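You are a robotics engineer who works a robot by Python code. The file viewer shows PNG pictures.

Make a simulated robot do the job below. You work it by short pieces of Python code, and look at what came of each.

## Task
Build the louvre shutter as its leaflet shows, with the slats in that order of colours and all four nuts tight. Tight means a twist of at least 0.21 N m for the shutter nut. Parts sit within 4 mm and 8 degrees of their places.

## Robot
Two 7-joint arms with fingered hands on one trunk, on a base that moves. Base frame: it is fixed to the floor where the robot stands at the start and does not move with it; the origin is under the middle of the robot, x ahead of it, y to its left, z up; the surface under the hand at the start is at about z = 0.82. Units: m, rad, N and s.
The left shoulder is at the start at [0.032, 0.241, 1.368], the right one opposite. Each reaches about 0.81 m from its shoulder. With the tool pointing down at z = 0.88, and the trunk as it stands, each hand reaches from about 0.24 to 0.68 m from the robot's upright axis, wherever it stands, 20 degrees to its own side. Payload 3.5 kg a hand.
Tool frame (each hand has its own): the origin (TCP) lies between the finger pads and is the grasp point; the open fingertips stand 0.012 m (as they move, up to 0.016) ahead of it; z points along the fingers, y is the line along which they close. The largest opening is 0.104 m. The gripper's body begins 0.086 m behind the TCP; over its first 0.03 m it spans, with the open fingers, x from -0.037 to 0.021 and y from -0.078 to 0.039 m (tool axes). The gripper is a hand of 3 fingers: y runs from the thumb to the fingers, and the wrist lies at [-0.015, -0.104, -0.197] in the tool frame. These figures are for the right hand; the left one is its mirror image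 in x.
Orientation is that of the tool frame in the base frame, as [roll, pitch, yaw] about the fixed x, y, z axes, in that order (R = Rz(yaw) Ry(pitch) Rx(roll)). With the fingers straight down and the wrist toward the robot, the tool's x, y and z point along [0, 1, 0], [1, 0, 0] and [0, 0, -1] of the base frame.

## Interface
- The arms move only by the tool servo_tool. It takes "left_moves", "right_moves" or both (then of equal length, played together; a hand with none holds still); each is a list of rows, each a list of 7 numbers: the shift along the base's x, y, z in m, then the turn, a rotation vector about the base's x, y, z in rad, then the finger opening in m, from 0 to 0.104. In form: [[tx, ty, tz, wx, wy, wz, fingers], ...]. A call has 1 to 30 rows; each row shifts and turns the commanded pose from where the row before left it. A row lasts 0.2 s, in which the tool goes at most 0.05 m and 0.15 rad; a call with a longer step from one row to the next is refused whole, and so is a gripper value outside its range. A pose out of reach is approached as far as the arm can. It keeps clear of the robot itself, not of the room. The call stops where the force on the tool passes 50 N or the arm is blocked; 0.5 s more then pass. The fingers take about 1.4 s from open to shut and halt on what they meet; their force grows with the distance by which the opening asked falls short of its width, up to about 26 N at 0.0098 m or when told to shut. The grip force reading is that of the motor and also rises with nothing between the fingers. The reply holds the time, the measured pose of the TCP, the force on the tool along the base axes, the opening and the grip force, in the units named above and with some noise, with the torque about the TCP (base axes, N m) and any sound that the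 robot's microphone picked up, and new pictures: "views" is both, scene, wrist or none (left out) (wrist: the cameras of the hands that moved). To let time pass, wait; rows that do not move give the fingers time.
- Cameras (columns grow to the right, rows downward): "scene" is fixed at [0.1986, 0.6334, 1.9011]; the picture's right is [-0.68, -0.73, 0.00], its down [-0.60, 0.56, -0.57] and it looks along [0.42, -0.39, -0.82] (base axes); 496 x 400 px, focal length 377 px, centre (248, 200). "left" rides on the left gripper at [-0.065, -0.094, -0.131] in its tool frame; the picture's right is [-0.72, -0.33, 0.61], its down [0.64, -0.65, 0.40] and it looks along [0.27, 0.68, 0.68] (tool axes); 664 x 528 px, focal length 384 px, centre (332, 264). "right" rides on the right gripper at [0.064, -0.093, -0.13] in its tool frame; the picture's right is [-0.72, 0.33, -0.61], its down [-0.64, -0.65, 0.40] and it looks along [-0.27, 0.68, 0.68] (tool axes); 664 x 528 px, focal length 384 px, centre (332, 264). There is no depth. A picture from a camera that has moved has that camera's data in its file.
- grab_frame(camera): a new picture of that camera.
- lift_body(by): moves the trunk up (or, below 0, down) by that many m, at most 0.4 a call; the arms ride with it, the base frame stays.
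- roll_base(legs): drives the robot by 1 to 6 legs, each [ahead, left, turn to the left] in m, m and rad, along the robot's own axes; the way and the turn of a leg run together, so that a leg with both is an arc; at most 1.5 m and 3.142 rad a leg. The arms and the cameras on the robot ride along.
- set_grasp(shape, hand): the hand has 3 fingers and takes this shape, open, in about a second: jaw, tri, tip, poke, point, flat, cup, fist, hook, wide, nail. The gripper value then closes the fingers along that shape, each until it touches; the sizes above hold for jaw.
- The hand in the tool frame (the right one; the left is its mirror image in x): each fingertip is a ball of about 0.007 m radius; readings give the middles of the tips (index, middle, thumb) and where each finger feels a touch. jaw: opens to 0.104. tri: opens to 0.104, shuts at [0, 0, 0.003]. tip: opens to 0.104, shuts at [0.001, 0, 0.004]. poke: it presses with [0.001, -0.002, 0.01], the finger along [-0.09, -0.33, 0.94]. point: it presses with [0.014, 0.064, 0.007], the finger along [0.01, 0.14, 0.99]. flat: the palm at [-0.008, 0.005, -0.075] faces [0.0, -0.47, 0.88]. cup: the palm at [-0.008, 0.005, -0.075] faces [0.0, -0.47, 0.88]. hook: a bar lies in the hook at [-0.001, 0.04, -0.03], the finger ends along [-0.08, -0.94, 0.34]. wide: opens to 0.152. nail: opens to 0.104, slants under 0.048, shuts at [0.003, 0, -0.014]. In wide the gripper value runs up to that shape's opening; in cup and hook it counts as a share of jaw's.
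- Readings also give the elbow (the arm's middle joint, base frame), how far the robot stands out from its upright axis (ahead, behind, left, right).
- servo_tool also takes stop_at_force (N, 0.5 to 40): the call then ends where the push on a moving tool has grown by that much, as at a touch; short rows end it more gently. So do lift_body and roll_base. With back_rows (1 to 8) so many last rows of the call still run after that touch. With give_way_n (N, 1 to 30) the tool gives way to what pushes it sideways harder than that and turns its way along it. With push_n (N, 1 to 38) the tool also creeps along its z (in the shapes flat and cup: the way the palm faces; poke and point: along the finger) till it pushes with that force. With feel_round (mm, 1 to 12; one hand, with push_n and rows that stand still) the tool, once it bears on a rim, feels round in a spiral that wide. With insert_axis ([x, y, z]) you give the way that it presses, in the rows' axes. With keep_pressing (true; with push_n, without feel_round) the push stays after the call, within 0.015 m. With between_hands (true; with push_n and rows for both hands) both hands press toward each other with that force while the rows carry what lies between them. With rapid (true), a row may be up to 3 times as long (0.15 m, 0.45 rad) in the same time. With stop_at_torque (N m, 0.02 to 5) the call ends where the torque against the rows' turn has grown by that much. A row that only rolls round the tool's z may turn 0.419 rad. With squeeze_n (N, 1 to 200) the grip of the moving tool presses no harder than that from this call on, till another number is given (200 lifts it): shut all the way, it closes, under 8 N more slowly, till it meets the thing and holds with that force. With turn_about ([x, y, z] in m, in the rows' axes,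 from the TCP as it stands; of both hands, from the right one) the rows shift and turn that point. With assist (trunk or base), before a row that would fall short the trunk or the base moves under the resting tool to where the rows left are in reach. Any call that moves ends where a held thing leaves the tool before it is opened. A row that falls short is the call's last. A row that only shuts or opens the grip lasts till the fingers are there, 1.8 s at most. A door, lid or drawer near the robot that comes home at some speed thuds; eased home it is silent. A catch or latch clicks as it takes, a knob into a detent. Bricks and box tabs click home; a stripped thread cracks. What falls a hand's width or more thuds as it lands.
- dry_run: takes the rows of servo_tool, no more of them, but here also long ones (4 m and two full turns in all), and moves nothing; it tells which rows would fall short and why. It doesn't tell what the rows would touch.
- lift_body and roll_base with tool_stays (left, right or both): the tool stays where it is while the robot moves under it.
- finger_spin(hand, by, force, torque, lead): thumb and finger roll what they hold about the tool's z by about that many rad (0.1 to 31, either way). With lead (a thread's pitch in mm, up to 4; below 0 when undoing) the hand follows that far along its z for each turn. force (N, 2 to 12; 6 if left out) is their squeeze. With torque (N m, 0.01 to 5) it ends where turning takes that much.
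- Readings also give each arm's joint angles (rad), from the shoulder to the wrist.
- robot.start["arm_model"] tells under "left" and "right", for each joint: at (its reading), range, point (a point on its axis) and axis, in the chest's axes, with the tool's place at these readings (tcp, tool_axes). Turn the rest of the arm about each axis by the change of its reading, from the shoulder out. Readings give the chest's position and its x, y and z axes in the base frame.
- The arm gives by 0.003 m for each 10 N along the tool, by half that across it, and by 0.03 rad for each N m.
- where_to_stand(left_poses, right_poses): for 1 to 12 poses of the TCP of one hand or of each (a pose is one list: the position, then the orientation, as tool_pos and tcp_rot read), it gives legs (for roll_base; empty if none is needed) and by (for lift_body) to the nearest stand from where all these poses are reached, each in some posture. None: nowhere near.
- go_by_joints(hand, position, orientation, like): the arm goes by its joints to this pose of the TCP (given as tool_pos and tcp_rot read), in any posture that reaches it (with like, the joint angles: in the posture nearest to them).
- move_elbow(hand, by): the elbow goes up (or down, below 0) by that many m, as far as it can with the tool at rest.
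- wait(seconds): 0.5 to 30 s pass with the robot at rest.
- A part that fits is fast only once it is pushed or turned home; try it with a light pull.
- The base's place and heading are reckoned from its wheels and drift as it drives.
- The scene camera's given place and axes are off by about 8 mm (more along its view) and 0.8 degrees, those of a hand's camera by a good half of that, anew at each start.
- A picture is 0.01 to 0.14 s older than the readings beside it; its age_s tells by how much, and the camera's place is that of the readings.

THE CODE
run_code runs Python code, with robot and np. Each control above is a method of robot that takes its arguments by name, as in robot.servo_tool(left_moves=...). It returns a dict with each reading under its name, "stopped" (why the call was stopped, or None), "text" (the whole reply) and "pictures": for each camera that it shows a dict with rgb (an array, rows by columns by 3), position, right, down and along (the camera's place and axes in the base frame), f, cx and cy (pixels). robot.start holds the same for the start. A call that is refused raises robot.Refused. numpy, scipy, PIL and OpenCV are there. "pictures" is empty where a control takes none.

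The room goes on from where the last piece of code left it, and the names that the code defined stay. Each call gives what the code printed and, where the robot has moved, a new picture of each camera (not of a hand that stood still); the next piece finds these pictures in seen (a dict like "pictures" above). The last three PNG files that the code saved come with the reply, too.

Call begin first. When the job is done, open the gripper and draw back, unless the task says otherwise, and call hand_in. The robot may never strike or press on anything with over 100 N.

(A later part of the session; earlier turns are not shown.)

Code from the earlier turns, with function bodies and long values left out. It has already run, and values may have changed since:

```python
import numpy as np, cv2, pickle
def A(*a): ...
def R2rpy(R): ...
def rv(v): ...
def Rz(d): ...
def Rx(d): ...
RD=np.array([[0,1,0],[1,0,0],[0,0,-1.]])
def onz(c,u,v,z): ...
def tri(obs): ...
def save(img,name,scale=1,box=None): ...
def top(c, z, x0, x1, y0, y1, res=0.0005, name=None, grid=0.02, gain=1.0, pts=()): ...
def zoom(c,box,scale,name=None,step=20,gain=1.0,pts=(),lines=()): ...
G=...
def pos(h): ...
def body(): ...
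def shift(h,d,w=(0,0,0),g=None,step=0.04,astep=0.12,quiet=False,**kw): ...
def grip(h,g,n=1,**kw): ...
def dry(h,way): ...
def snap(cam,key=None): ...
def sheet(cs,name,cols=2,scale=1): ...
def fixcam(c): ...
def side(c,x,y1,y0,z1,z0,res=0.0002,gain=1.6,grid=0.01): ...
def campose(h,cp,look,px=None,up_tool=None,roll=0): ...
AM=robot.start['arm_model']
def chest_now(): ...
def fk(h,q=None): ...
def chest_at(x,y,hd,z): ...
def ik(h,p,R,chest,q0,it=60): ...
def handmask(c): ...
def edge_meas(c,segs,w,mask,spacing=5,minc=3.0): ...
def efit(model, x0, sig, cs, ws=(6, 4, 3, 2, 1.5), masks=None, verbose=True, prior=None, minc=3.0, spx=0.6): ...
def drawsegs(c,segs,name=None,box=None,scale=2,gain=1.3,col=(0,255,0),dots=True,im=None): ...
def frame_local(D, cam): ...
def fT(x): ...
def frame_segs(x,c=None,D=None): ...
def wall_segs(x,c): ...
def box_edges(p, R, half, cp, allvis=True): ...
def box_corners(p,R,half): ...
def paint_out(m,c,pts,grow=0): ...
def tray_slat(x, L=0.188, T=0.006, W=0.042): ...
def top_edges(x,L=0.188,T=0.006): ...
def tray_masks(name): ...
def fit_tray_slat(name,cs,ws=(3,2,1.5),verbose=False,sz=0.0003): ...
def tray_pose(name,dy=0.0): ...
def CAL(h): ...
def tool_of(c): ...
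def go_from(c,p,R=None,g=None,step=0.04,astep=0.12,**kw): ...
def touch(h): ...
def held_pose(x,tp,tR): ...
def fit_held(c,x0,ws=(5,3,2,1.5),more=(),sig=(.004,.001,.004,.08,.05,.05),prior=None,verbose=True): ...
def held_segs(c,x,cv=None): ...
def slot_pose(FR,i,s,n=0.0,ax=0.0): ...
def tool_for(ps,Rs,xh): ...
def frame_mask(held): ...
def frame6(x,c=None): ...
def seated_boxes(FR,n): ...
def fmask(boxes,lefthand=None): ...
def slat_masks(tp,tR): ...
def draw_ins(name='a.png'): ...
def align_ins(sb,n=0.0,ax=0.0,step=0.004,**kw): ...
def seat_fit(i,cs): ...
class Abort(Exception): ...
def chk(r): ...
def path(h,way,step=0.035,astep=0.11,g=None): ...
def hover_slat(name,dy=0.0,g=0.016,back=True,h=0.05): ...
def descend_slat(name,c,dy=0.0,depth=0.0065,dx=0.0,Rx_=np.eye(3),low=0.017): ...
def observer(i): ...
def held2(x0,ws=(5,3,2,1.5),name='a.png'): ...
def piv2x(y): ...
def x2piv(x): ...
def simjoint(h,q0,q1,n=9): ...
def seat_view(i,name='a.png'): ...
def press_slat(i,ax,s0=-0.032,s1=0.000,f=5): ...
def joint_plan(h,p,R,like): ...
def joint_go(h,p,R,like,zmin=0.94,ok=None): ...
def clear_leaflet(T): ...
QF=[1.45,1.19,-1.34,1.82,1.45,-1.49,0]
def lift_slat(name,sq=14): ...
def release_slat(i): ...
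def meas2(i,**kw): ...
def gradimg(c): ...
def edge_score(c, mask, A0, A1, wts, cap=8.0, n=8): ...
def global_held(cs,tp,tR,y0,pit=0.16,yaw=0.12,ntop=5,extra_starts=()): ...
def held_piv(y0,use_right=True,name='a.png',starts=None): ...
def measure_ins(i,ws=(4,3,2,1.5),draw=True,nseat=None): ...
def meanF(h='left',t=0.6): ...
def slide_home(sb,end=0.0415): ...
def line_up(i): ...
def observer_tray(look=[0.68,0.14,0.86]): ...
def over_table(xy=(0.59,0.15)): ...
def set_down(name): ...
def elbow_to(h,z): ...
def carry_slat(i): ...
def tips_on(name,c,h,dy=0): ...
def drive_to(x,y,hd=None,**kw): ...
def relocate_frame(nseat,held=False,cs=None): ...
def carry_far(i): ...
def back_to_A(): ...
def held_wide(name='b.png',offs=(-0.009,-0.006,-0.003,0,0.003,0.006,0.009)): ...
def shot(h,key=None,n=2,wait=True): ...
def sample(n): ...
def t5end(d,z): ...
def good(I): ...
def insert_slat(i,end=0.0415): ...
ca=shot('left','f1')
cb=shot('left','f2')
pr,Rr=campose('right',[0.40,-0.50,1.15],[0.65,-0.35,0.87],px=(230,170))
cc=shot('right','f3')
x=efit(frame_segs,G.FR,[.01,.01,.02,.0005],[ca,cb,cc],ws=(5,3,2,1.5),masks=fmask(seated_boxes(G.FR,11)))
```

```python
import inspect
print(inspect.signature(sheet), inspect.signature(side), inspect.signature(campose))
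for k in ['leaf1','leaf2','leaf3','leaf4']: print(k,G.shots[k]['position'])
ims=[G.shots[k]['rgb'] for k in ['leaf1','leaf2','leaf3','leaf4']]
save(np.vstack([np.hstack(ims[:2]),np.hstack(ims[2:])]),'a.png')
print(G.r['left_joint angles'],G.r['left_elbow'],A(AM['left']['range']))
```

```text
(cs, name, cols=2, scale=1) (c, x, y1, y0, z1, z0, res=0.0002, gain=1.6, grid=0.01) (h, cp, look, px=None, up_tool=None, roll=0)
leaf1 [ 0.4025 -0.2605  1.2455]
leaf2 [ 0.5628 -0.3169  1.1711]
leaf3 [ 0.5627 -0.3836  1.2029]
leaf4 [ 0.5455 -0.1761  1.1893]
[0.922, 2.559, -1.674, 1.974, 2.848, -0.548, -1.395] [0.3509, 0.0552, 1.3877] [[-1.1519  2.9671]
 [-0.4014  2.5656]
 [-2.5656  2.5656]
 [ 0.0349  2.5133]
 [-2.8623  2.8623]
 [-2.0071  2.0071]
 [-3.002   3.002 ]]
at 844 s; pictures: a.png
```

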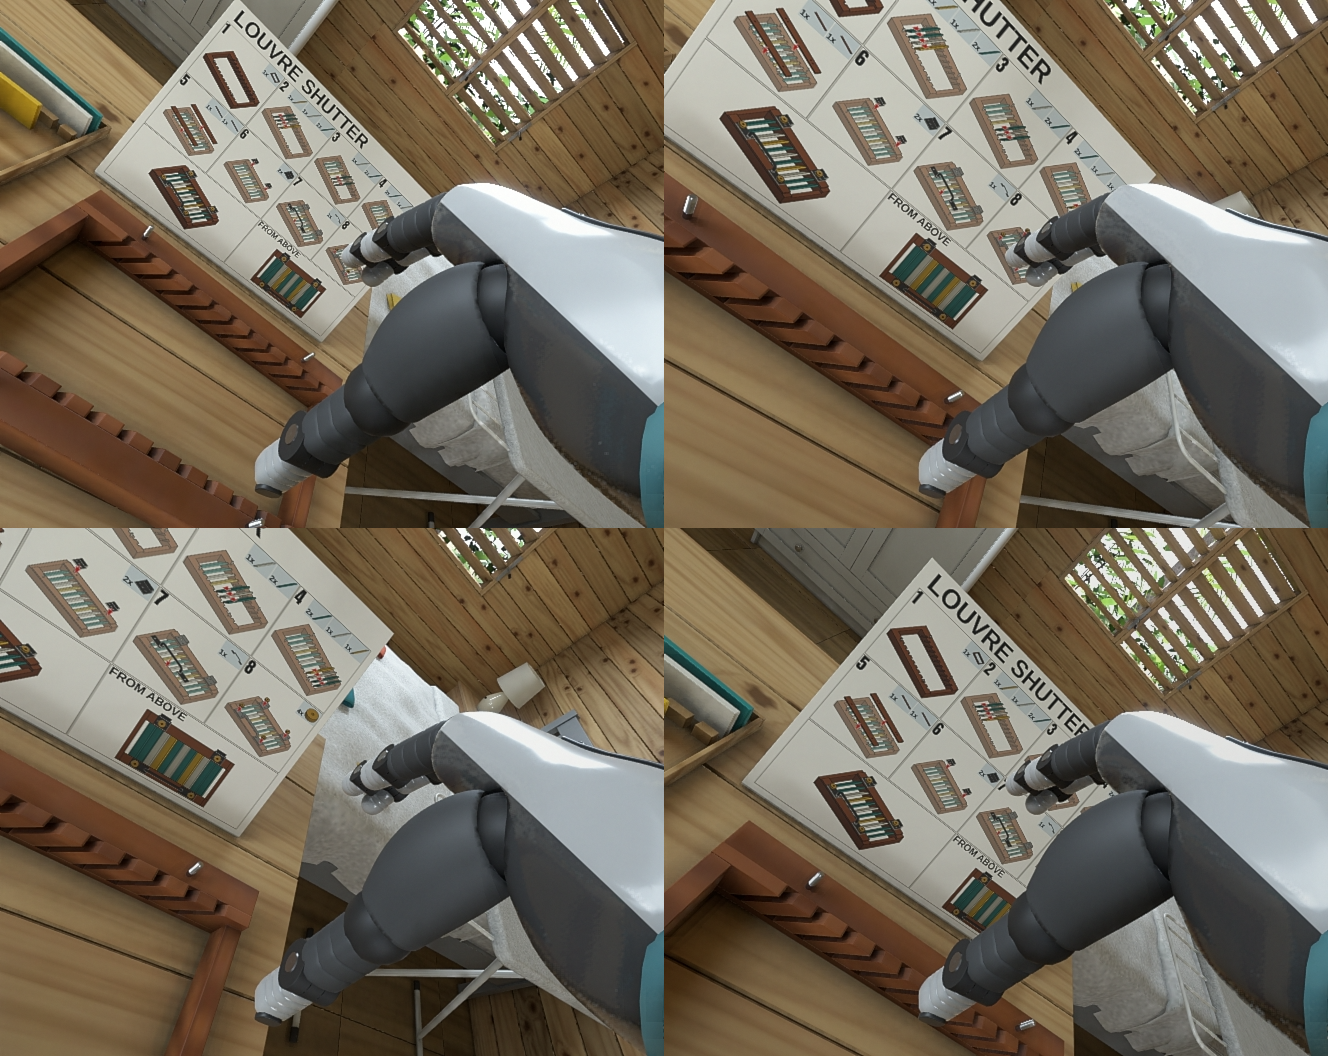

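```python
elbow_to('left',1.2)
pr,Rr=campose('right',[0.66,-0.385,1.06],[0.885,-0.39,0.88],px=(270,130)); print(pr,np.degrees(R2rpy(Rr)))
r=dry('right',[(pr,Rr)])
pr2,Rr2=campose('right',[0.66,-0.26,1.08],[0.90,-0.25,0.92],px=(270,130)); print(pr2,np.degrees(R2rpy(Rr2)))
r=dry('right',[(pr,Rr),(pr2,Rr2)])
```

```text
elbow [0.3514, 0.0586, 1.3878] [0.923, 2.559, -1.674, 1.976, 2.847, -0.55, -1.393]
[ 0.7421 -0.4588  0.9267] [-177.8128    0.1826   83.9564]
right hand would fall short: row 2, 3 (row 2: joint 2 at its end (1 is at the shoulder); short by 0.066 m and 0.14 rad; no clear posture reaches the last pose from here; it does with the base 0.141 m ahead and 0.141 to the left; with assist the robot looks for a place from which the rows are in reach)
right fingertips at the last pose, as now bent (base frame): [[0.798, -0.456, 0.921], [0.797, -0.473, 0.92], [0.681, -0.45, 0.926]]
[ 0.7579 -0.3279  0.9544] [177.2187  -0.2322  87.6176]
right hand would fall short: row 2, 3, 4, 5, 6 (row 2: joint 2 at its end (1 is at the shoulder); short by 0.066 m and 0.14 rad; no clear posture reaches the last pose from here; it does with the base 0.0 m ahead and 0.3 to the left; with assist the robot looks for a place from which the rows are in reach)
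right fingertips at the last pose, as now bent (base frame): [[0.814, -0.322, 0.954], [0.814, -0.339, 0.953], [0.697, -0.323, 0.949]]
at 844 s; pictures: scene
```

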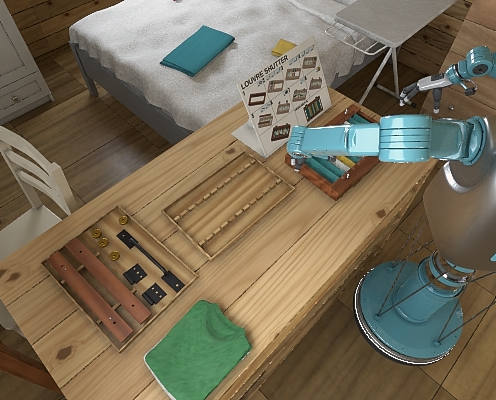

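```python
QA=[1.65,2.1,-1.92,1.83,0.93,-0.73,0.96]
q,e,T,E=joint_plan('left',[0.72,-0.08,1.03],RD,QA); print(q,e,T[::4],E[::4])
joint_go('left',[0.72,-0.08,1.03],RD,QA,zmin=0.96,ok=lambda T: T[:,0].max()<0.80)
body()
drive_to(0.082,0.30)
s=snap('scene'); save(s,'a.png',5,(30,180,210,360))
```

```text
[ 1.3927  2.3129 -1.4784  2.1643  1.1487 -0.9105  0.9317] 6.34774592967109e-16 [[ 0.6311 -0.0102  1.0175]
 [ 0.6169 -0.0385  1.0036]
 [ 0.6159 -0.0539  0.9946]
 [ 0.6332 -0.0624  0.9922]
 [ 0.6693 -0.0696  1.0015]
 [ 0.72   -0.08    1.03  ]] [[0.3506 0.0554 1.3877]
 [0.3554 0.0674 1.3656]
 [0.3617 0.0768 1.3436]
 [0.3695 0.0837 1.3221]
 [0.3787 0.0881 1.3014]
 [0.3891 0.0901 1.282 ]]
 joints [1.339, 2.313, -1.461, 2.166, 1.147, -0.878, 0.96] elbow [0.3921, 0.0878, 1.2934]
base [0.1007, -0.3124, -0.856] chest [0.127, -0.3429, 1.2302] lean 6.3 travel [-0.323, 0.431] out [0.468, 0.24, 0.672, 0.295]
base [0.0792, 0.2887, -0.858] chest [0.1073, 0.2605, 1.2294] lean 6.2 travel [-0.324, 0.43] out [0.468, 0.24, 0.672, 0.295]
at 851 s; pictures: scene, right, left, a.png
```

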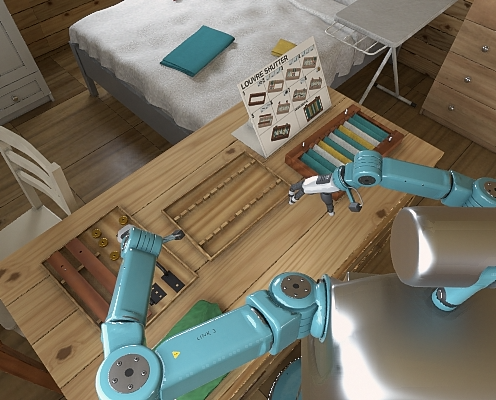

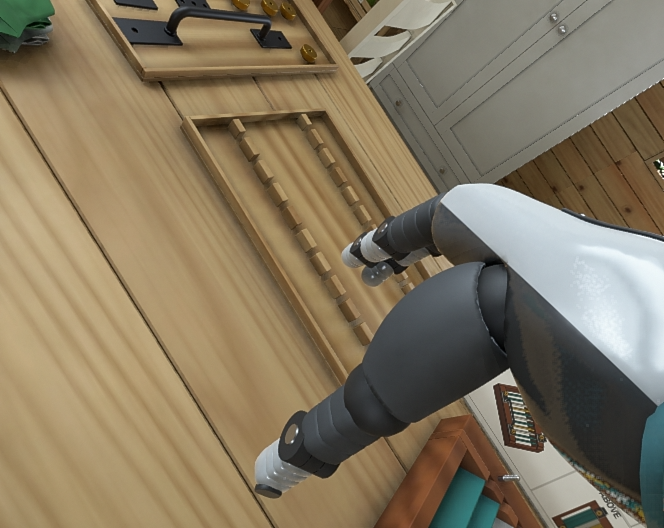

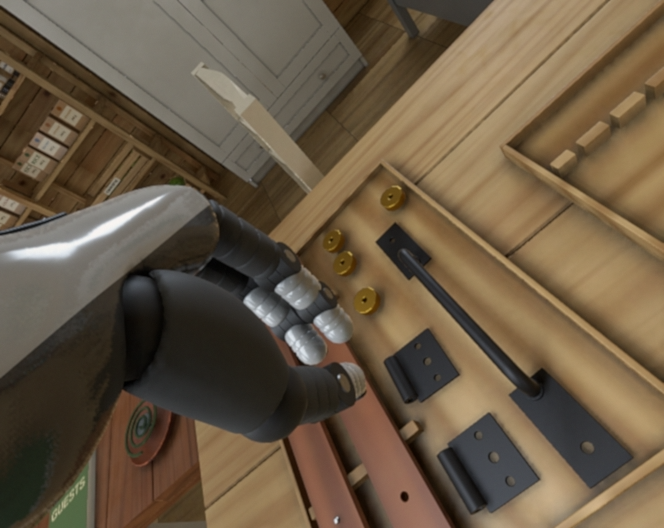

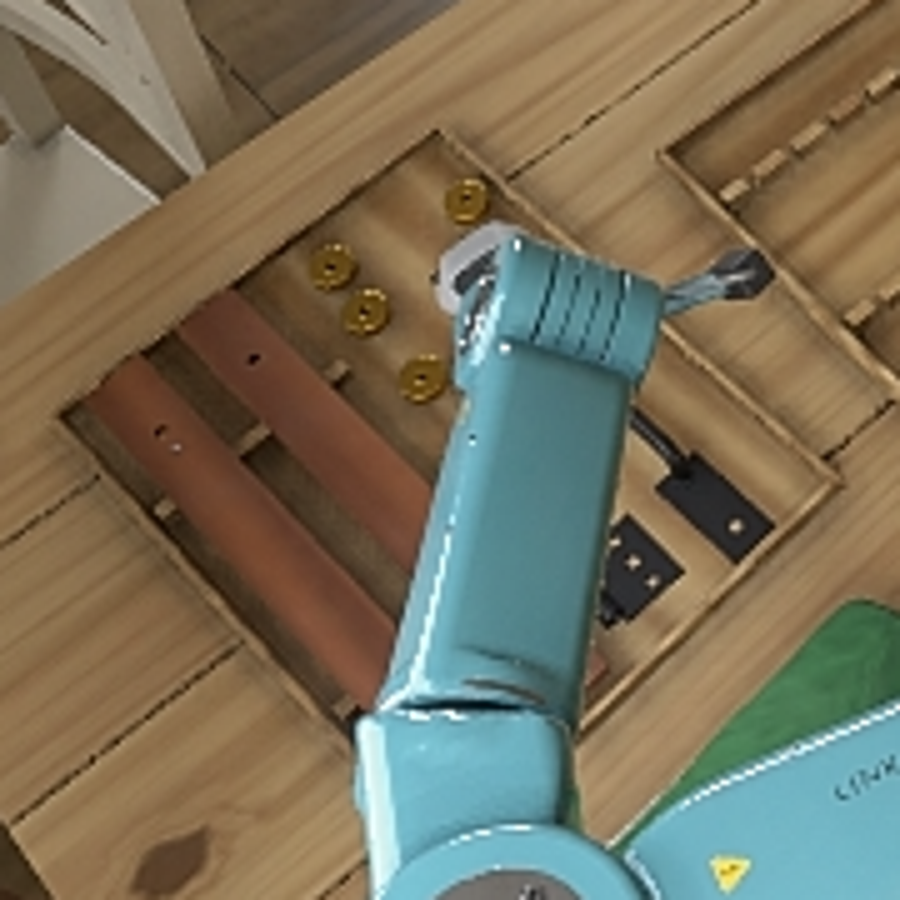

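```python
hw=[shot('left','hw0')]
for k,p in enumerate([(0.66,0.50,0.97),(0.68,0.62,0.99),(0.68,0.72,1.0),(0.82,0.70,0.98),(0.87,0.60,0.97),(0.86,0.50,0.97)]):
    try:
        path('left',[(p,RD)]); hw.append(shot('left','hw%d'%(k+1))); print(pos('left'),G.r['left_joint angles'],G.r['left_elbow'])
    except Abort as e: print(k,e); break
sheet(hw[1:5],'a.png'); sheet(hw[5:],'b.png') if len(hw)>6 else None
```

```text
[0.6589 0.499  0.9698] [1.4, 2.316, -1.717, 2.33, 0.801, -0.853, 1.237] [0.368, 0.6945, 1.2766]
[0.6778 0.6223 0.9889] [1.211, 2.464, -1.698, 2.007, 1.29, -0.463, 0.684] [0.336, 0.6886, 1.3208]
[0.6814 0.7183 1.0028] [1.361, 2.498, -1.73, 1.67, 1.84, -0.564, -0.051] [0.3175, 0.6986, 1.2947]
[0.8207 0.6997 0.9763] [1.464, 2.011, -1.745, 1.112, 1.913, -0.646, -0.143] [0.4513, 0.6648, 1.2441]
[0.8708 0.6034 0.9695] [1.288, 1.833, -1.585, 1.169, 1.667, -0.618, 0.258] [0.4982, 0.6347, 1.244]
[0.8615 0.5012 0.9706] [1.206, 1.789, -1.428, 1.456, 1.257, -0.733, 0.768] [0.5077, 0.6211, 1.2481]
at 862 s; pictures: scene, left, a.png, b.png
```

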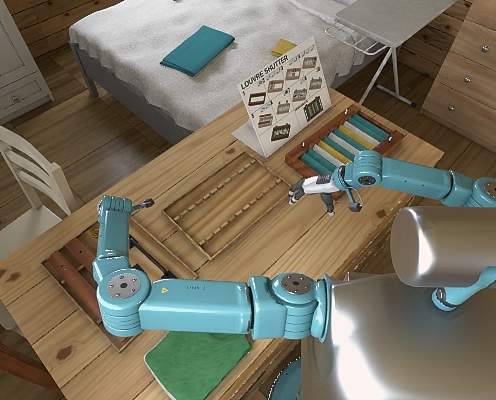

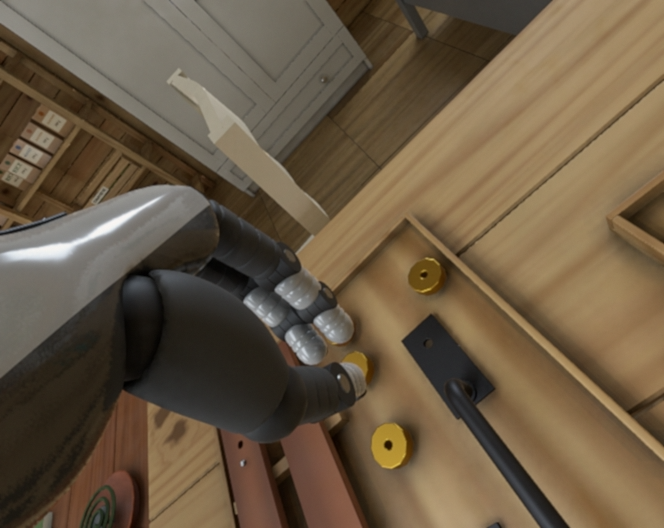

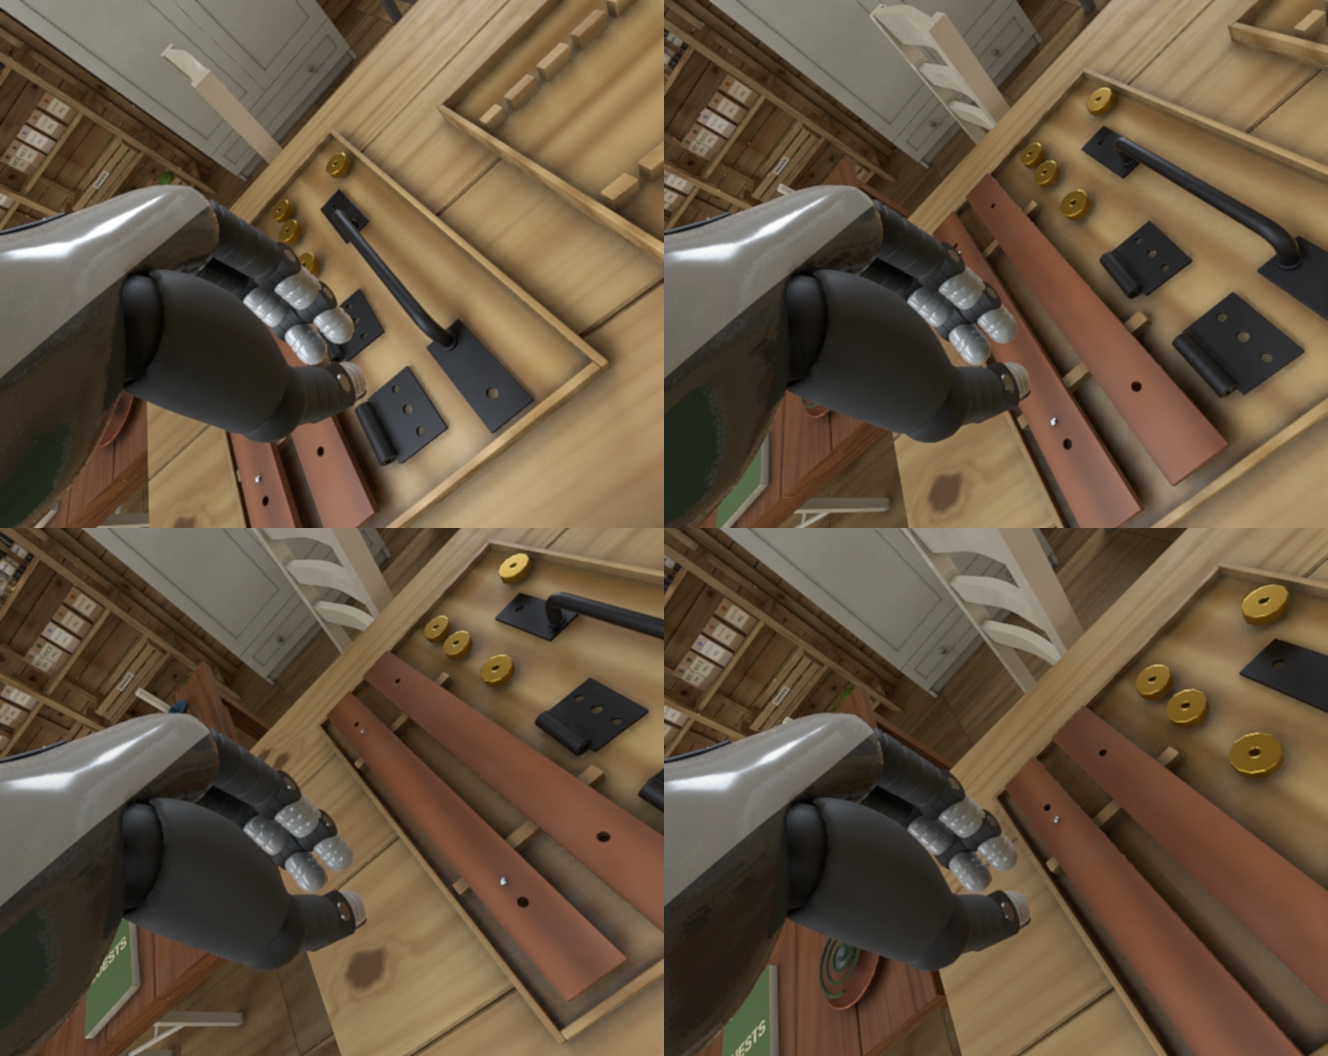

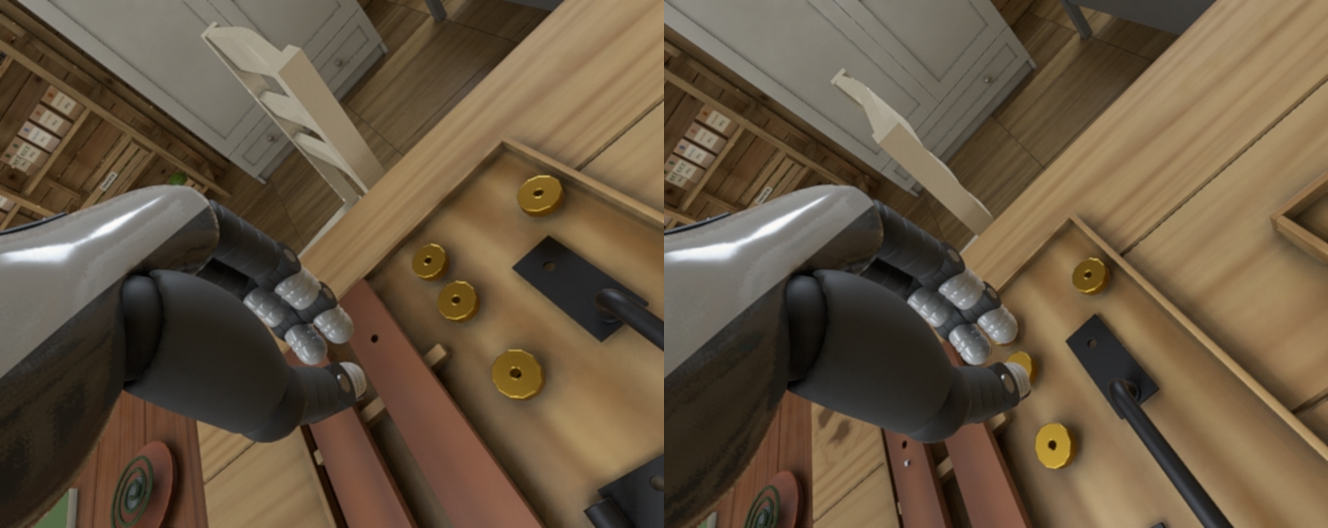

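```python
T_=lambda *o: print(*tri([(hw[k],u,v) for k,u,v in o]))
print('plain near hole'); T_((0,404,496.5),(1,320.5,451.5),(2,472.5,386.5),(3,603,309))
print('plain far hole'); T_((2,329,206),(3,397.5,153),(4,439,225),(5,374.5,338.5))
print('pin strip near hole'); T_((1,265.5,500.5),(2,403.5,444),(3,522.5,374.5))
print('pin strip far hole'); T_((3,357.5,196.5),(4,383.5,279.5),(6,241,444))
print('nut a'); T_((0,366,299),(2,410,203),(3,496,141),(4,591,224),(5,516,373),(6,388,445))
print('hinge 1'); T_((0,493.5,456.5),(1,407,409),(2,579,337))
print('hinge 2'); T_((0,428,361),(2,488.5,254),(3,596,182))
print('handle near'); T_((0,587,448),(1,492,394))
top(hw[2],0.843,0.56,0.86,0.42,0.74,res=0.0004,name='a.png',gain=1.5)
top(hw[4],0.835,0.78,1.04,0.42,0.74,res=0.0004,name='b.png',gain=1.5)
```

```text
plain near hole
[0.6845 0.6074 0.8452] [array([0.7, 1. ]), array([-0.1, -0.7]), array([-1. , -0.9]), array([0.3, 0.6])]
plain far hole
[0.9431 0.6283 0.8465] [array([-0.3, -0.5]), array([0.4, 0.4]), array([-0.1,  0.4]), array([-0. , -0.1])]
pin strip near hole
[0.6789 0.6731 0.8452] [array([ 0.1, -0.1]), array([-0.6, -0.6]), array([0.6, 0.6])]
pin strip far hole
[0.9392 0.6939 0.8446] [array([-0.1,  0.1]), array([0.4, 0.2]), array([-0.3, -0.3])]
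nut a
[0.8641 0.5572 0.8395] [array([-0.4,  1.3]), array([-0.4, -0.7]), array([ 0.4, -0.4]), array([-0.2,  1.2]), array([ 0.5, -1. ]), array([ 0.4, -0.8])]
hinge 1
[0.6781 0.5334 0.828 ] [array([0.5, 1.5]), array([ 0.6, -0.2]), array([-1.4, -1.2])]
hinge 2
[0.7716 0.5373 0.8258] [array([0.5, 0.4]), array([-0.9, -1. ]), array([0.4, 0.6])]
handle near
[0.6543 0.4757 0.8247] [array([-0.2,  0.5]), array([ 0.2, -0.5])]
at 862 s; pictures: a.png, b.png
```

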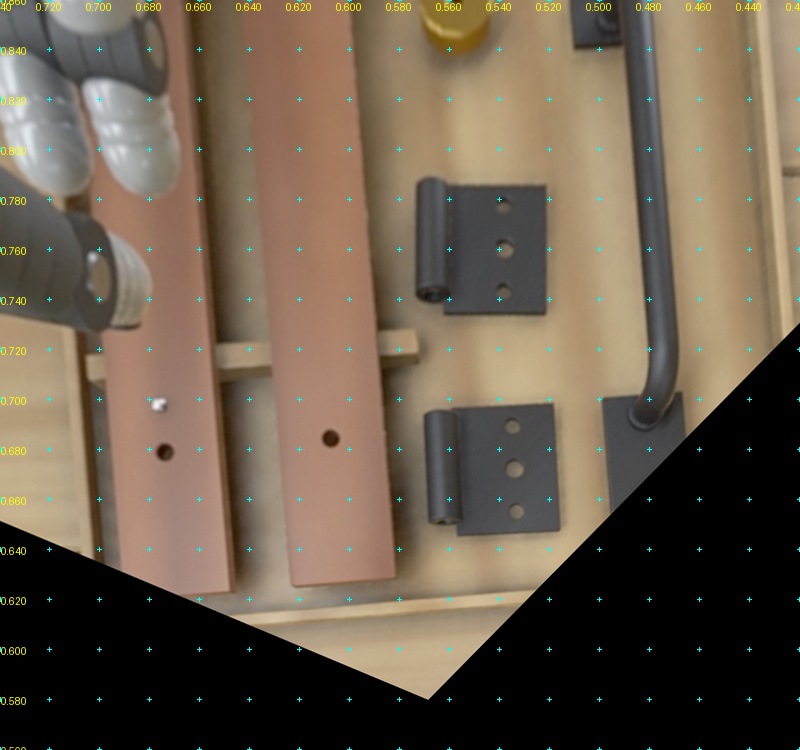

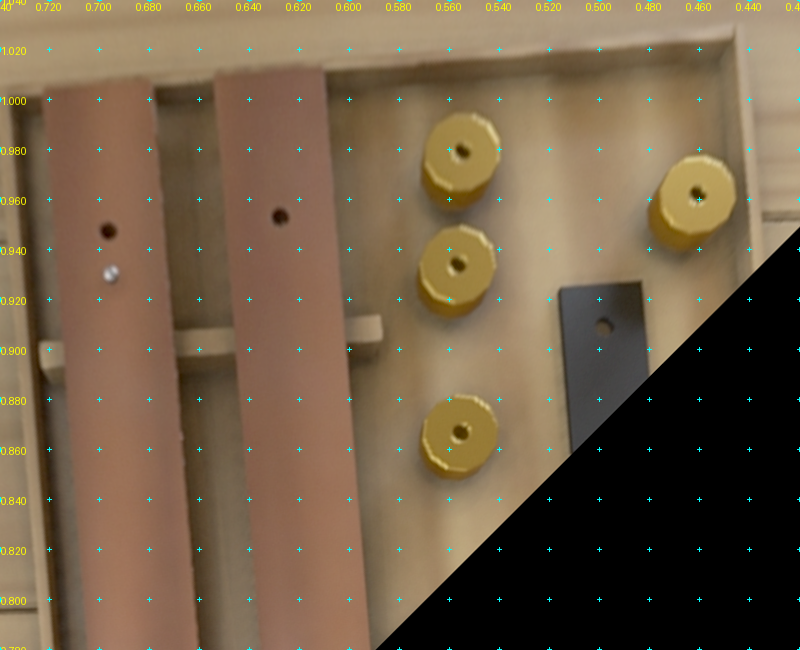

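```python
src='''
def circ(c0,r,n=10,e1=(1,0,0),e2=(0,1,0)):
    t=np.arange(n+1)*2*np.pi/n; k=r*2/(1+np.cos(np.pi/n)); P=A(c0)+k*(np.cos(t)[:,None]*A(e1)+np.sin(t)[:,None]*A(e2)); return [(P[i],P[i+1]) for i in range(n)]
def xf(S,p,R): return [(p+R@a,p+R@b) for a,b in S]
def strip_segs(p,R,cp,D,holes=True):
    # p: middle of the top face, R: x along, z up
    L,W,T,hs,hr=D
    S=box_edges(p-R[:,2]*T/2,R,(L/2,W/2,T/2),cp)
    if holes: S+=xf(circ((hs,0,0),hr,6)+circ((-hs,0,0),hr,6),p,R)
    return S
'''
open('lib22.py','w').write(src); exec(src)
res={}
for n,x0 in (('plain',[0.8138,0.6178,0.08,0.8455]),('pin',[0.809,0.6835,0.08,0.845])):
    x=efit(lambda x,c:strip_segs(x[[0,1,3]],rv([0,0,x[2]]),c['position'],x[4:]),x0+[0.374,0.041,0.006,0.13,0.0035],[.002,.002,.01,.002,.004,.002,.002,.001,.001],hw,ws=(4,3,2,1.5)); res[n]=x
c=hw[3]; im=None
for n,x in res.items(): im=drawsegs(c,strip_segs(x[[0,1,3]],rv([0,0,x[2]]),c['position'],x[4:]),box=(300,100,664,528),scale=3,im=im)
im.save('a.png')
print('wall corner near',tri([(hw[3],562,509),(hw[2],405,528)][:1]+[(hw[3],562,509)]) if False else '')
zoom(hw[3],(380,280,640,528),4,'b.png',gain=1.4)
```

```text
fit n 1082 med 0.26 in 0.79 x [0.8138 0.6175 0.0797 0.8452 0.3746 0.0425 0.0001 0.1293 0.0035] sd [0.1532 0.0268 0.2014 0.082  0.3041 0.0471 0.1532 0.2521 0.1483]
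fit n 897 med 0.27 in 0.78 x [0.8091 0.6833 0.081  0.8458 0.3745 0.0422 0.0067 0.1304 0.0036] sd [0.2095 0.0434 0.2463 0.1078 0.4159 0.0553 0.1842 0.2913 0.1578]
wall corner near
at 862 s; pictures: a.png, b.png
```

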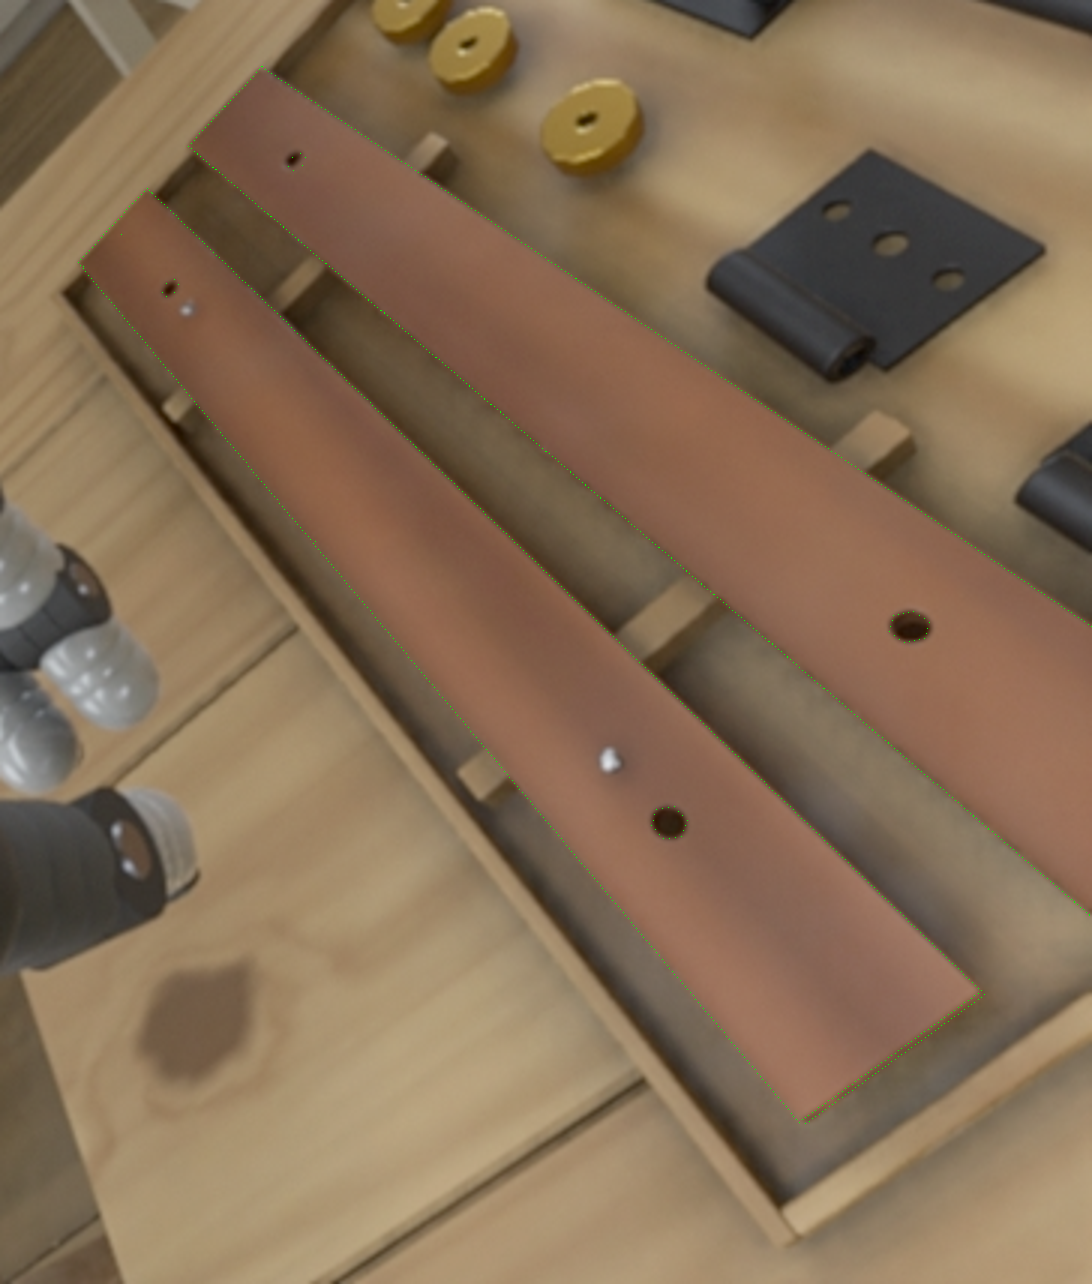

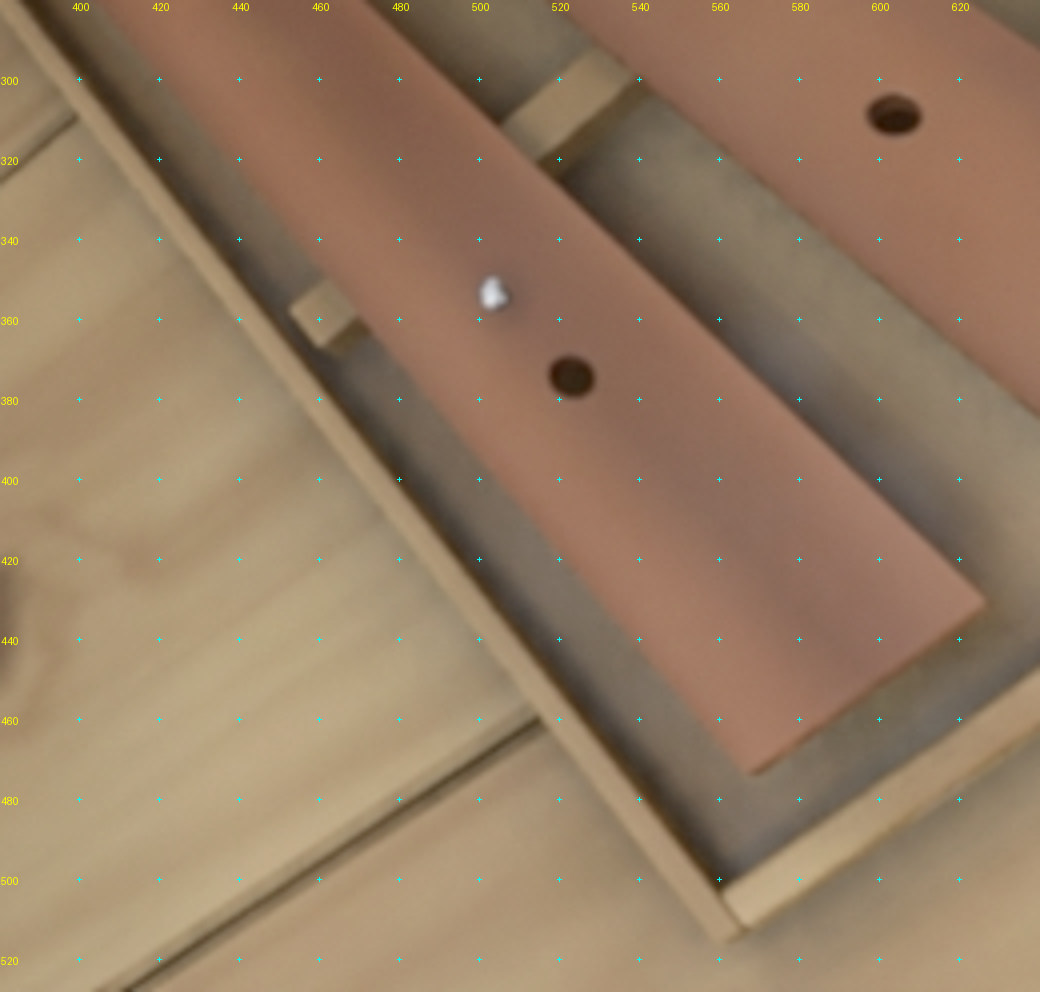

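```python
def tray_segs(x,c):
    R=rv([0,0,x[2]]); p=A(x[0],x[1],x[3]); S=[]
    for t in (0,x[6]):
        a,b=x[4]+t,x[5]+t; cs=[A(a,b,0),A(-a,b,0),A(-a,-b,0),A(a,-b,0)]; S+=[(cs[i],cs[(i+1)%4]) for i in range(4)]
    return xf(S,p,R)
print(onz(hw[3],561,503,0.836),onz(hw[1],598,364,0.836),onz(hw[6],408,219,0.836),onz(hw[3],323,197,0.836))
def tm(x,c):
    m=handmask(c)
    for s in res.values(): paint_out(m,c,box_corners(A(s[0],s[1],s[3]-0.003),rv([0,0,s[2]]),(0.187,0.021,0.0035)),2)
    return m
P=np.array([onz(hw[3],561,503,0.836),onz(hw[1],598,364,0.836),onz(hw[6],408,219,0.836),onz(hw[3],323,197,0.836)]); m=P.mean(0)
xt=efit(tray_segs,[m[0],m[1],0.08,0.836,0.196,0.142,0.004],[.004,.004,.01,.004,.004,.004,.001],hw,ws=(6,4,3,2,1.5),masks=tm)
G.tray=xt; G.strips={k:v[:4] for k,v in res.items()}
for n,s in G.strips.items(): print(n,rv([0,0,-xt[2]])@(A(s[0],s[1],s[3])-A(xt[0],xt[1],xt[3])))
drawsegs(hw[3],tray_segs(xt,None),'a.png',scale=2)
RS=Rz(-90+4.6)@RD
for bx,by,hd in ((0.079,0.289,-49),(0.075,0.45,-49),(0.075,0.55,-49),(0.075,0.55,-70),(0.075,0.45,-30)):
    ch=chest_at(bx,by,hd,1.23)
    for q0 in (QA,QF):
        print(bx,by,hd,*ik('left',[0.814,0.6175,0.845],RS,ch,q0))
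```

```text
[0.6112 0.7034 0.836 ] [0.6316 0.4149 0.836 ] [1.0195 0.446  0.836 ] [0.9975 0.7322 0.836 ]
fit n 2091 med 0.25 in 0.83 x [0.8146 0.5757 0.0819 0.8358 0.1977 0.1448 0.    ] sd [0.0611 0.0195 0.1574 0.0778 0.0533 0.0332 0.0277]
plain [0.0026 0.0417 0.0094]
pin [0.0034 0.1077 0.01  ]
0.079 0.289 -49 [ 2.7371  1.9437 -2.3718  0.4883  1.6355 -1.5925 -1.8532] 0.16714605671931085 [0.4964 0.6145 1.1382]
0.079 0.289 -49 [ 0.2844  1.2664 -0.0803  0.3104  2.0021 -1.5813 -1.9406] 0.08661728894579787 [0.5424 0.56   1.1418]
0.075 0.45 -49 [ 0.6725  1.1036 -0.2435  0.3477  1.7495 -1.3984 -1.7507] 7.753231997517773e-07 [0.5588 0.6658 1.1228]
0.075 0.45 -49 [ 0.6691  1.0969 -0.1996  0.3477  1.7086 -1.4057 -1.7495] 7.866476324761009e-07 [0.5586 0.6653 1.122 ]
0.075 0.55 -49 [ 0.6087  1.0937 -0.3952  0.7273  1.8323 -1.1992 -1.4211] 2.9723470989215356e-15 [0.5529 0.7674 1.1105]
0.075 0.55 -49 [ 0.5896  1.0693 -0.3068  0.7273  1.7592 -1.2266 -1.4144] 3.4719523620708257e-15 [0.5513 0.7654 1.1053]
0.075 0.55 -70 [ 2.626   2.1315 -2.264   0.8432  1.7796 -1.2998 -1.4975] 7.918562274150524e-16 [0.5476 0.7357 1.1022]
0.075 0.55 -70 [ 2.6259  2.1315 -2.264   0.8432  1.7797 -1.2998 -1.4975] 8.746951638843437e-16 [0.5476 0.7357 1.1022]
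0.075 0.45 -30 [ 1.1273  0.7986 -0.8399  0.4349  1.79   -1.3311 -1.594 ] 0.04281007660433454 [0.5187 0.7038 1.1258]
0.075 0.45 -30 [ 1.0609  0.7748 -0.5776  0.483   1.561  -1.3827 -1.5682] 0.0466842624051441 [0.5147 0.7046 1.1161]
at 862 s; pictures: a.png
```

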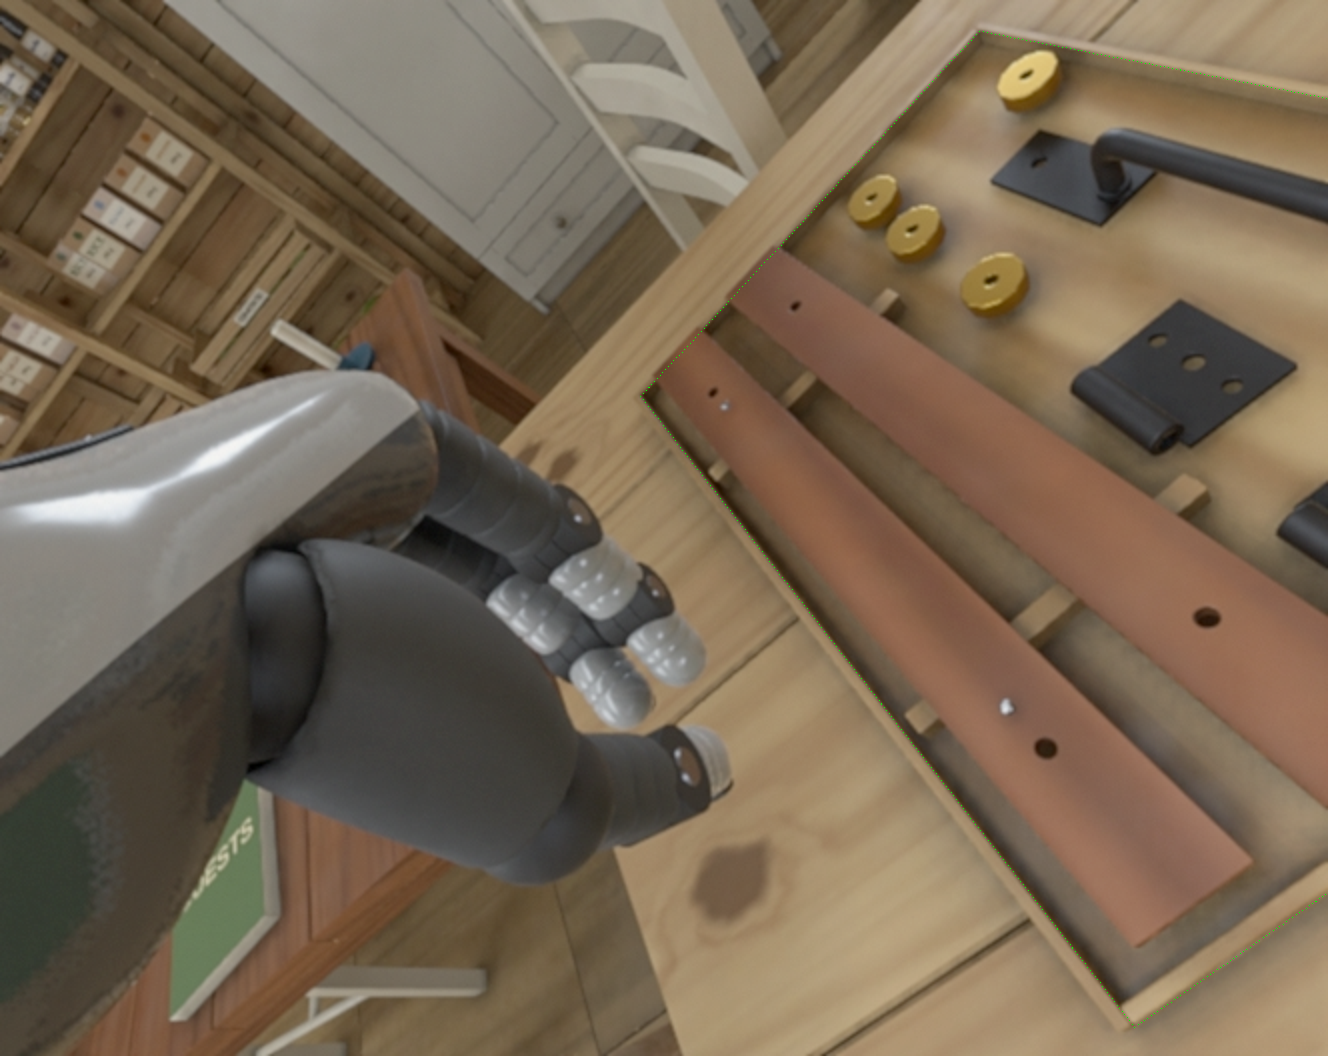

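```python
pr,Rr=campose('left',[0.42,0.70,1.25],[0.25,1.0,0.55],px=(450,200)); print(pr,np.degrees(R2rpy(Rr)))
for roll in (0,30,-30,60,-60,90,-90,120,-120,180):
    pr,Rr=campose('left',[0.45,0.70,1.22],[0.2,0.95,0.3],px=(470,200),roll=roll)
    q,e,T,E=joint_plan('left',pr,Rr,G.r['left_joint angles']); print(roll,pr,q,round(e,4),T[:,2].min().round(2),E[-1])
s=snap('scene')
for u,v in ((0,340),(55,385),(20,400),(0,375)): print([onz(s,u,v,z) for z in (0,0.45,0.75)])
print(onz(s,0,292,0.82),onz(s,60,390,0.82))
```

```text
[0.3306 0.7094 1.1011] [-165.3035   -1.2365 -145.7576]
0 [0.3674 0.6722 1.0695] [ 0.0189  2.5656 -2.1526  2.4119  2.8623 -0.5077  1.3994] 0.1604 0.87 [0.4464 0.5179 1.4685]
30 [0.3411 0.7007 1.0843] [ 0.0594  2.5656 -2.2437  2.2494  2.8623 -0.5521  0.7883] 0.1193 0.87 [0.4378 0.526  1.4695]
-30 [0.4052 0.6617 1.0563] [ 0.0086  2.5656 -1.9959  2.4922  2.8623 -0.4613  2.0681] 0.1818 0.88 [0.4519 0.5143 1.4669]
60 [0.3336 0.7394 1.0969] [ 0.1286  2.5656 -2.2425  2.0751  2.8461 -0.6016  0.347 ] 0.078 0.88 [0.4269 0.5386 1.4685]
-60 [0.4446 0.672  1.0484] [ 1.0487  2.5656 -1.5859  2.5133  1.7635 -1.2612 -2.4654] 0.2132 0.96 [0.3204 0.6703 1.3679]
90 [0.3467 0.7781 1.1039] [ 0.2381  2.5656 -2.1682  1.9146  2.6672 -0.6751  0.0247] 0.0627 0.89 [0.4118 0.5577 1.4642]
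-90 [0.475  0.7002 1.0479] [ 0.9082  2.5656 -1.589   2.3341  1.7754 -1.1167 -1.9143] 0.1284 0.96 [0.3343 0.6541 1.3934]
120 [0.377  0.8064 1.1033] [ 0.3549  2.5656 -2.0441  1.8067  2.4601 -0.7556 -0.2624] 0.0517 0.91 [0.3973 0.5769 1.4569]
-120 [0.4881 0.7389 1.0548] [ 0.857   2.5656 -1.5993  2.14    1.789  -1.0939 -1.4719] 0.0754 0.96 [0.3399 0.6477 1.4017]
180 [0.4543 0.8061 1.0823] [ 0.6203  2.5656 -1.755   1.8339  2.0282 -0.9398 -0.8096] 0.0429 0.94 [0.3664 0.6162 1.4329]
[array([1.3749, 1.1929, 0.    ]), array([1.0965, 1.0605, 0.45  ]), array([0.9109, 0.9722, 0.75  ])]
[array([1.0068, 1.0892, 0.    ]), array([0.8155, 0.9813, 0.45  ]), array([0.688 , 0.9094, 0.75  ])]
[array([1.0568, 1.2329, 0.    ]), array([0.8537, 1.091 , 0.45  ]), array([0.7182, 0.9964, 0.75  ])]
[array([1.2198, 1.2567, 0.    ]), array([0.9781, 1.1092, 0.45  ]), array([0.8169, 1.0108, 0.75  ])]
[1.0043 0.8953 0.82  ] [0.6385 0.8886 0.82  ]
at 862 s; pictures: none, as the robot has not moved
```

```python
rg=A(AM['left']['range'])
def best_ik(h,p,R,ch,n=10,seed=0,q0s=()):
    rng=np.random.default_rng(seed); rg=A(AM[h]['range']); out=[]
    for q0 in list(q0s)+[rg[:,0]+(rg[:,1]-rg[:,0])*(0.15+0.7*rng.random(7)) for _ in range(n)]:
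        q,e,el=ik(h,p,R,ch,q0)
        if e<0.001: out.append((np.minimum(q-rg[:,0],rg[:,1]-q).min(),q,el))
    out.sort(key=lambda t:-t[0]); return out
for yaw in (94.6,-85.4):
  for bx,by,hd in ((0.09,0.0,-30),(0.085,0.15,-49),(0.08,0.29,-49),(0.08,0.29,-25),(0.075,0.42,-49),(0.075,0.55,-49)):
    for zc in (1.23,1.12):
        o=best_ik('left',[0.809,0.683,0.845],Rz(yaw)@RD,chest_at(bx,by,hd,zc),n=4,q0s=[QA])
        print(yaw,bx,by,hd,zc,(round(o[0][0],2),o[0][1].round(2),o[0][2].round(2)) if o else None)
```

```text
94.6 0.09 0.0 -30 1.23 None
94.6 0.09 0.0 -30 1.12 None
94.6 0.085 0.15 -49 1.23 None
94.6 0.085 0.15 -49 1.12 None
94.6 0.08 0.29 -49 1.23 (np.float64(0.67), array([ 0.74,  1.4 , -1.28,  0.7 ,  1.31, -1.23,  1.97]), array([0.55, 0.56, 1.17]))
94.6 0.08 0.29 -49 1.12 (np.float64(0.64), array([-0.12,  1.92, -0.8 ,  1.09, -1.29,  1.05, -1.16]), array([0.57, 0.54, 1.19]))
94.6 0.08 0.29 -25 1.23 None
94.6 0.08 0.29 -25 1.12 (np.float64(0.66), array([ 1.46,  0.26,  1.25,  0.81,  1.49,  1.34, -2.01]), array([0.55, 0.45, 1.04]))
94.6 0.075 0.42 -49 1.23 (np.float64(0.82), array([ 1.23,  0.42,  1.73,  0.93,  1.29,  1.11, -1.84]), array([0.56, 0.46, 1.11]))
94.6 0.075 0.42 -49 1.12 (np.float64(0.7), array([ 1.81,  0.4 ,  1.87,  1.29,  0.85,  0.91, -2.02]), array([0.6 , 0.4 , 1.12]))
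94.6 0.075 0.55 -49 1.23 (np.float64(0.62), array([ 1.18,  0.22,  1.44,  0.88,  1.45,  1.37, -1.62]), array([0.53, 0.54, 1.09]))
94.6 0.075 0.55 -49 1.12 (np.float64(0.51), array([ 1.72,  0.11,  1.77,  1.3 ,  0.93,  1.13, -1.84]), array([0.56, 0.46, 1.1 ]))
-85.4 0.09 0.0 -30 1.23 None
-85.4 0.09 0.0 -30 1.12 None
-85.4 0.085 0.15 -49 1.23 None
-85.4 0.085 0.15 -49 1.12 None
-85.4 0.08 0.29 -49 1.23 None
-85.4 0.08 0.29 -49 1.12 None
-85.4 0.08 0.29 -25 1.23 None
-85.4 0.08 0.29 -25 1.12 None
-85.4 0.075 0.42 -49 1.23 None
-85.4 0.075 0.42 -49 1.12 (np.float64(0.44), array([ 0.06,  1.51, -0.16,  0.47, -0.7 ,  1.53,  1.31]), array([0.56, 0.69, 1.09]))
-85.4 0.075 0.55 -49 1.23 (np.float64(0.61), array([ 0.47,  1.14, -0.22,  0.65,  1.85, -1.29, -1.56]), array([0.55, 0.79, 1.11]))
-85.4 0.075 0.55 -49 1.12 (np.float64(0.89), array([ 1.  ,  1.64, -1.19,  1.08, -0.66,  1.12,  1.65]), array([0.55, 0.83, 1.12]))
at 862 s; pictures: none, as the robot has not moved
```

```python
src='''
SD=A(0.3745,0.042,0.007,0.13,0.0035)
def strip_model(x,c): return strip_segs(x[[0,1,3]],rv([0,0,x[2]]),c['position'],SD)
def fit_strip(name,cs,ws=(4,3,2,1.5),sz=0.0004):
    x=efit(strip_model,G.strips[name],[.004,.004,.02,sz],cs,ws=ws,verbose=False); q=np.mean(np.abs(G.lastfit[1])<0.7)
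    print(' strip',name,x,'moved',np.round((x-G.strips[name])*1000,1),'q %.2f n %d'%(q,len(G.lastfit[1])))
    if q<0.6: raise Abort('strip fit poor')
    G.strips[name]=x; return x
def strip_grasp(name):
    s=G.strips[name]; R=rv([0,0,s[2]])@Rz(90)@RD; return A(s[0],s[1],s[3]-0.0035)-R@A(0.001,0,0.003),R
'''
open('lib23.py','w').write(src); exec(src)
p,R=strip_grasp('pin')
r=dry('left',[([0.82,0.60,0.96],Rz(45)@RD),(p+[0,0,0.06],R),(p,R)])
path('left',[([0.82,0.60,0.96],Rz(45)@RD),(p+[0,0,0.06],R)],g=0.05)
c=shot('left'); fit_strip('pin',[c]); print(G.r['left_joint angles'],G.r['left_elbow'],G.r['left_fingertips'])
drawsegs(c,strip_model(G.strips['pin'],c),'a.png',scale=2)
```

```text
every row is in reach
left fingertips at the last pose, as now bent (base frame): [[0.813, 0.692, 0.843], [0.796, 0.691, 0.843], [0.809, 0.667, 0.844]]
 strip pin [0.8087 0.6835 0.0821 0.8466] moved [-0.4  0.1  1.1  0.8] q 0.70 n 244
[1.126, 1.58, -1.583, 0.935, 1.29, -1.34, 2.005] [0.5459, 0.5815, 1.2156] [[-0.0063, 0.0314, 0.0039], [0.0109, 0.0321, 0.0041], [-0.0005, -0.0329, 0.0031]]
at 866 s; pictures: scene, left, a.png
```

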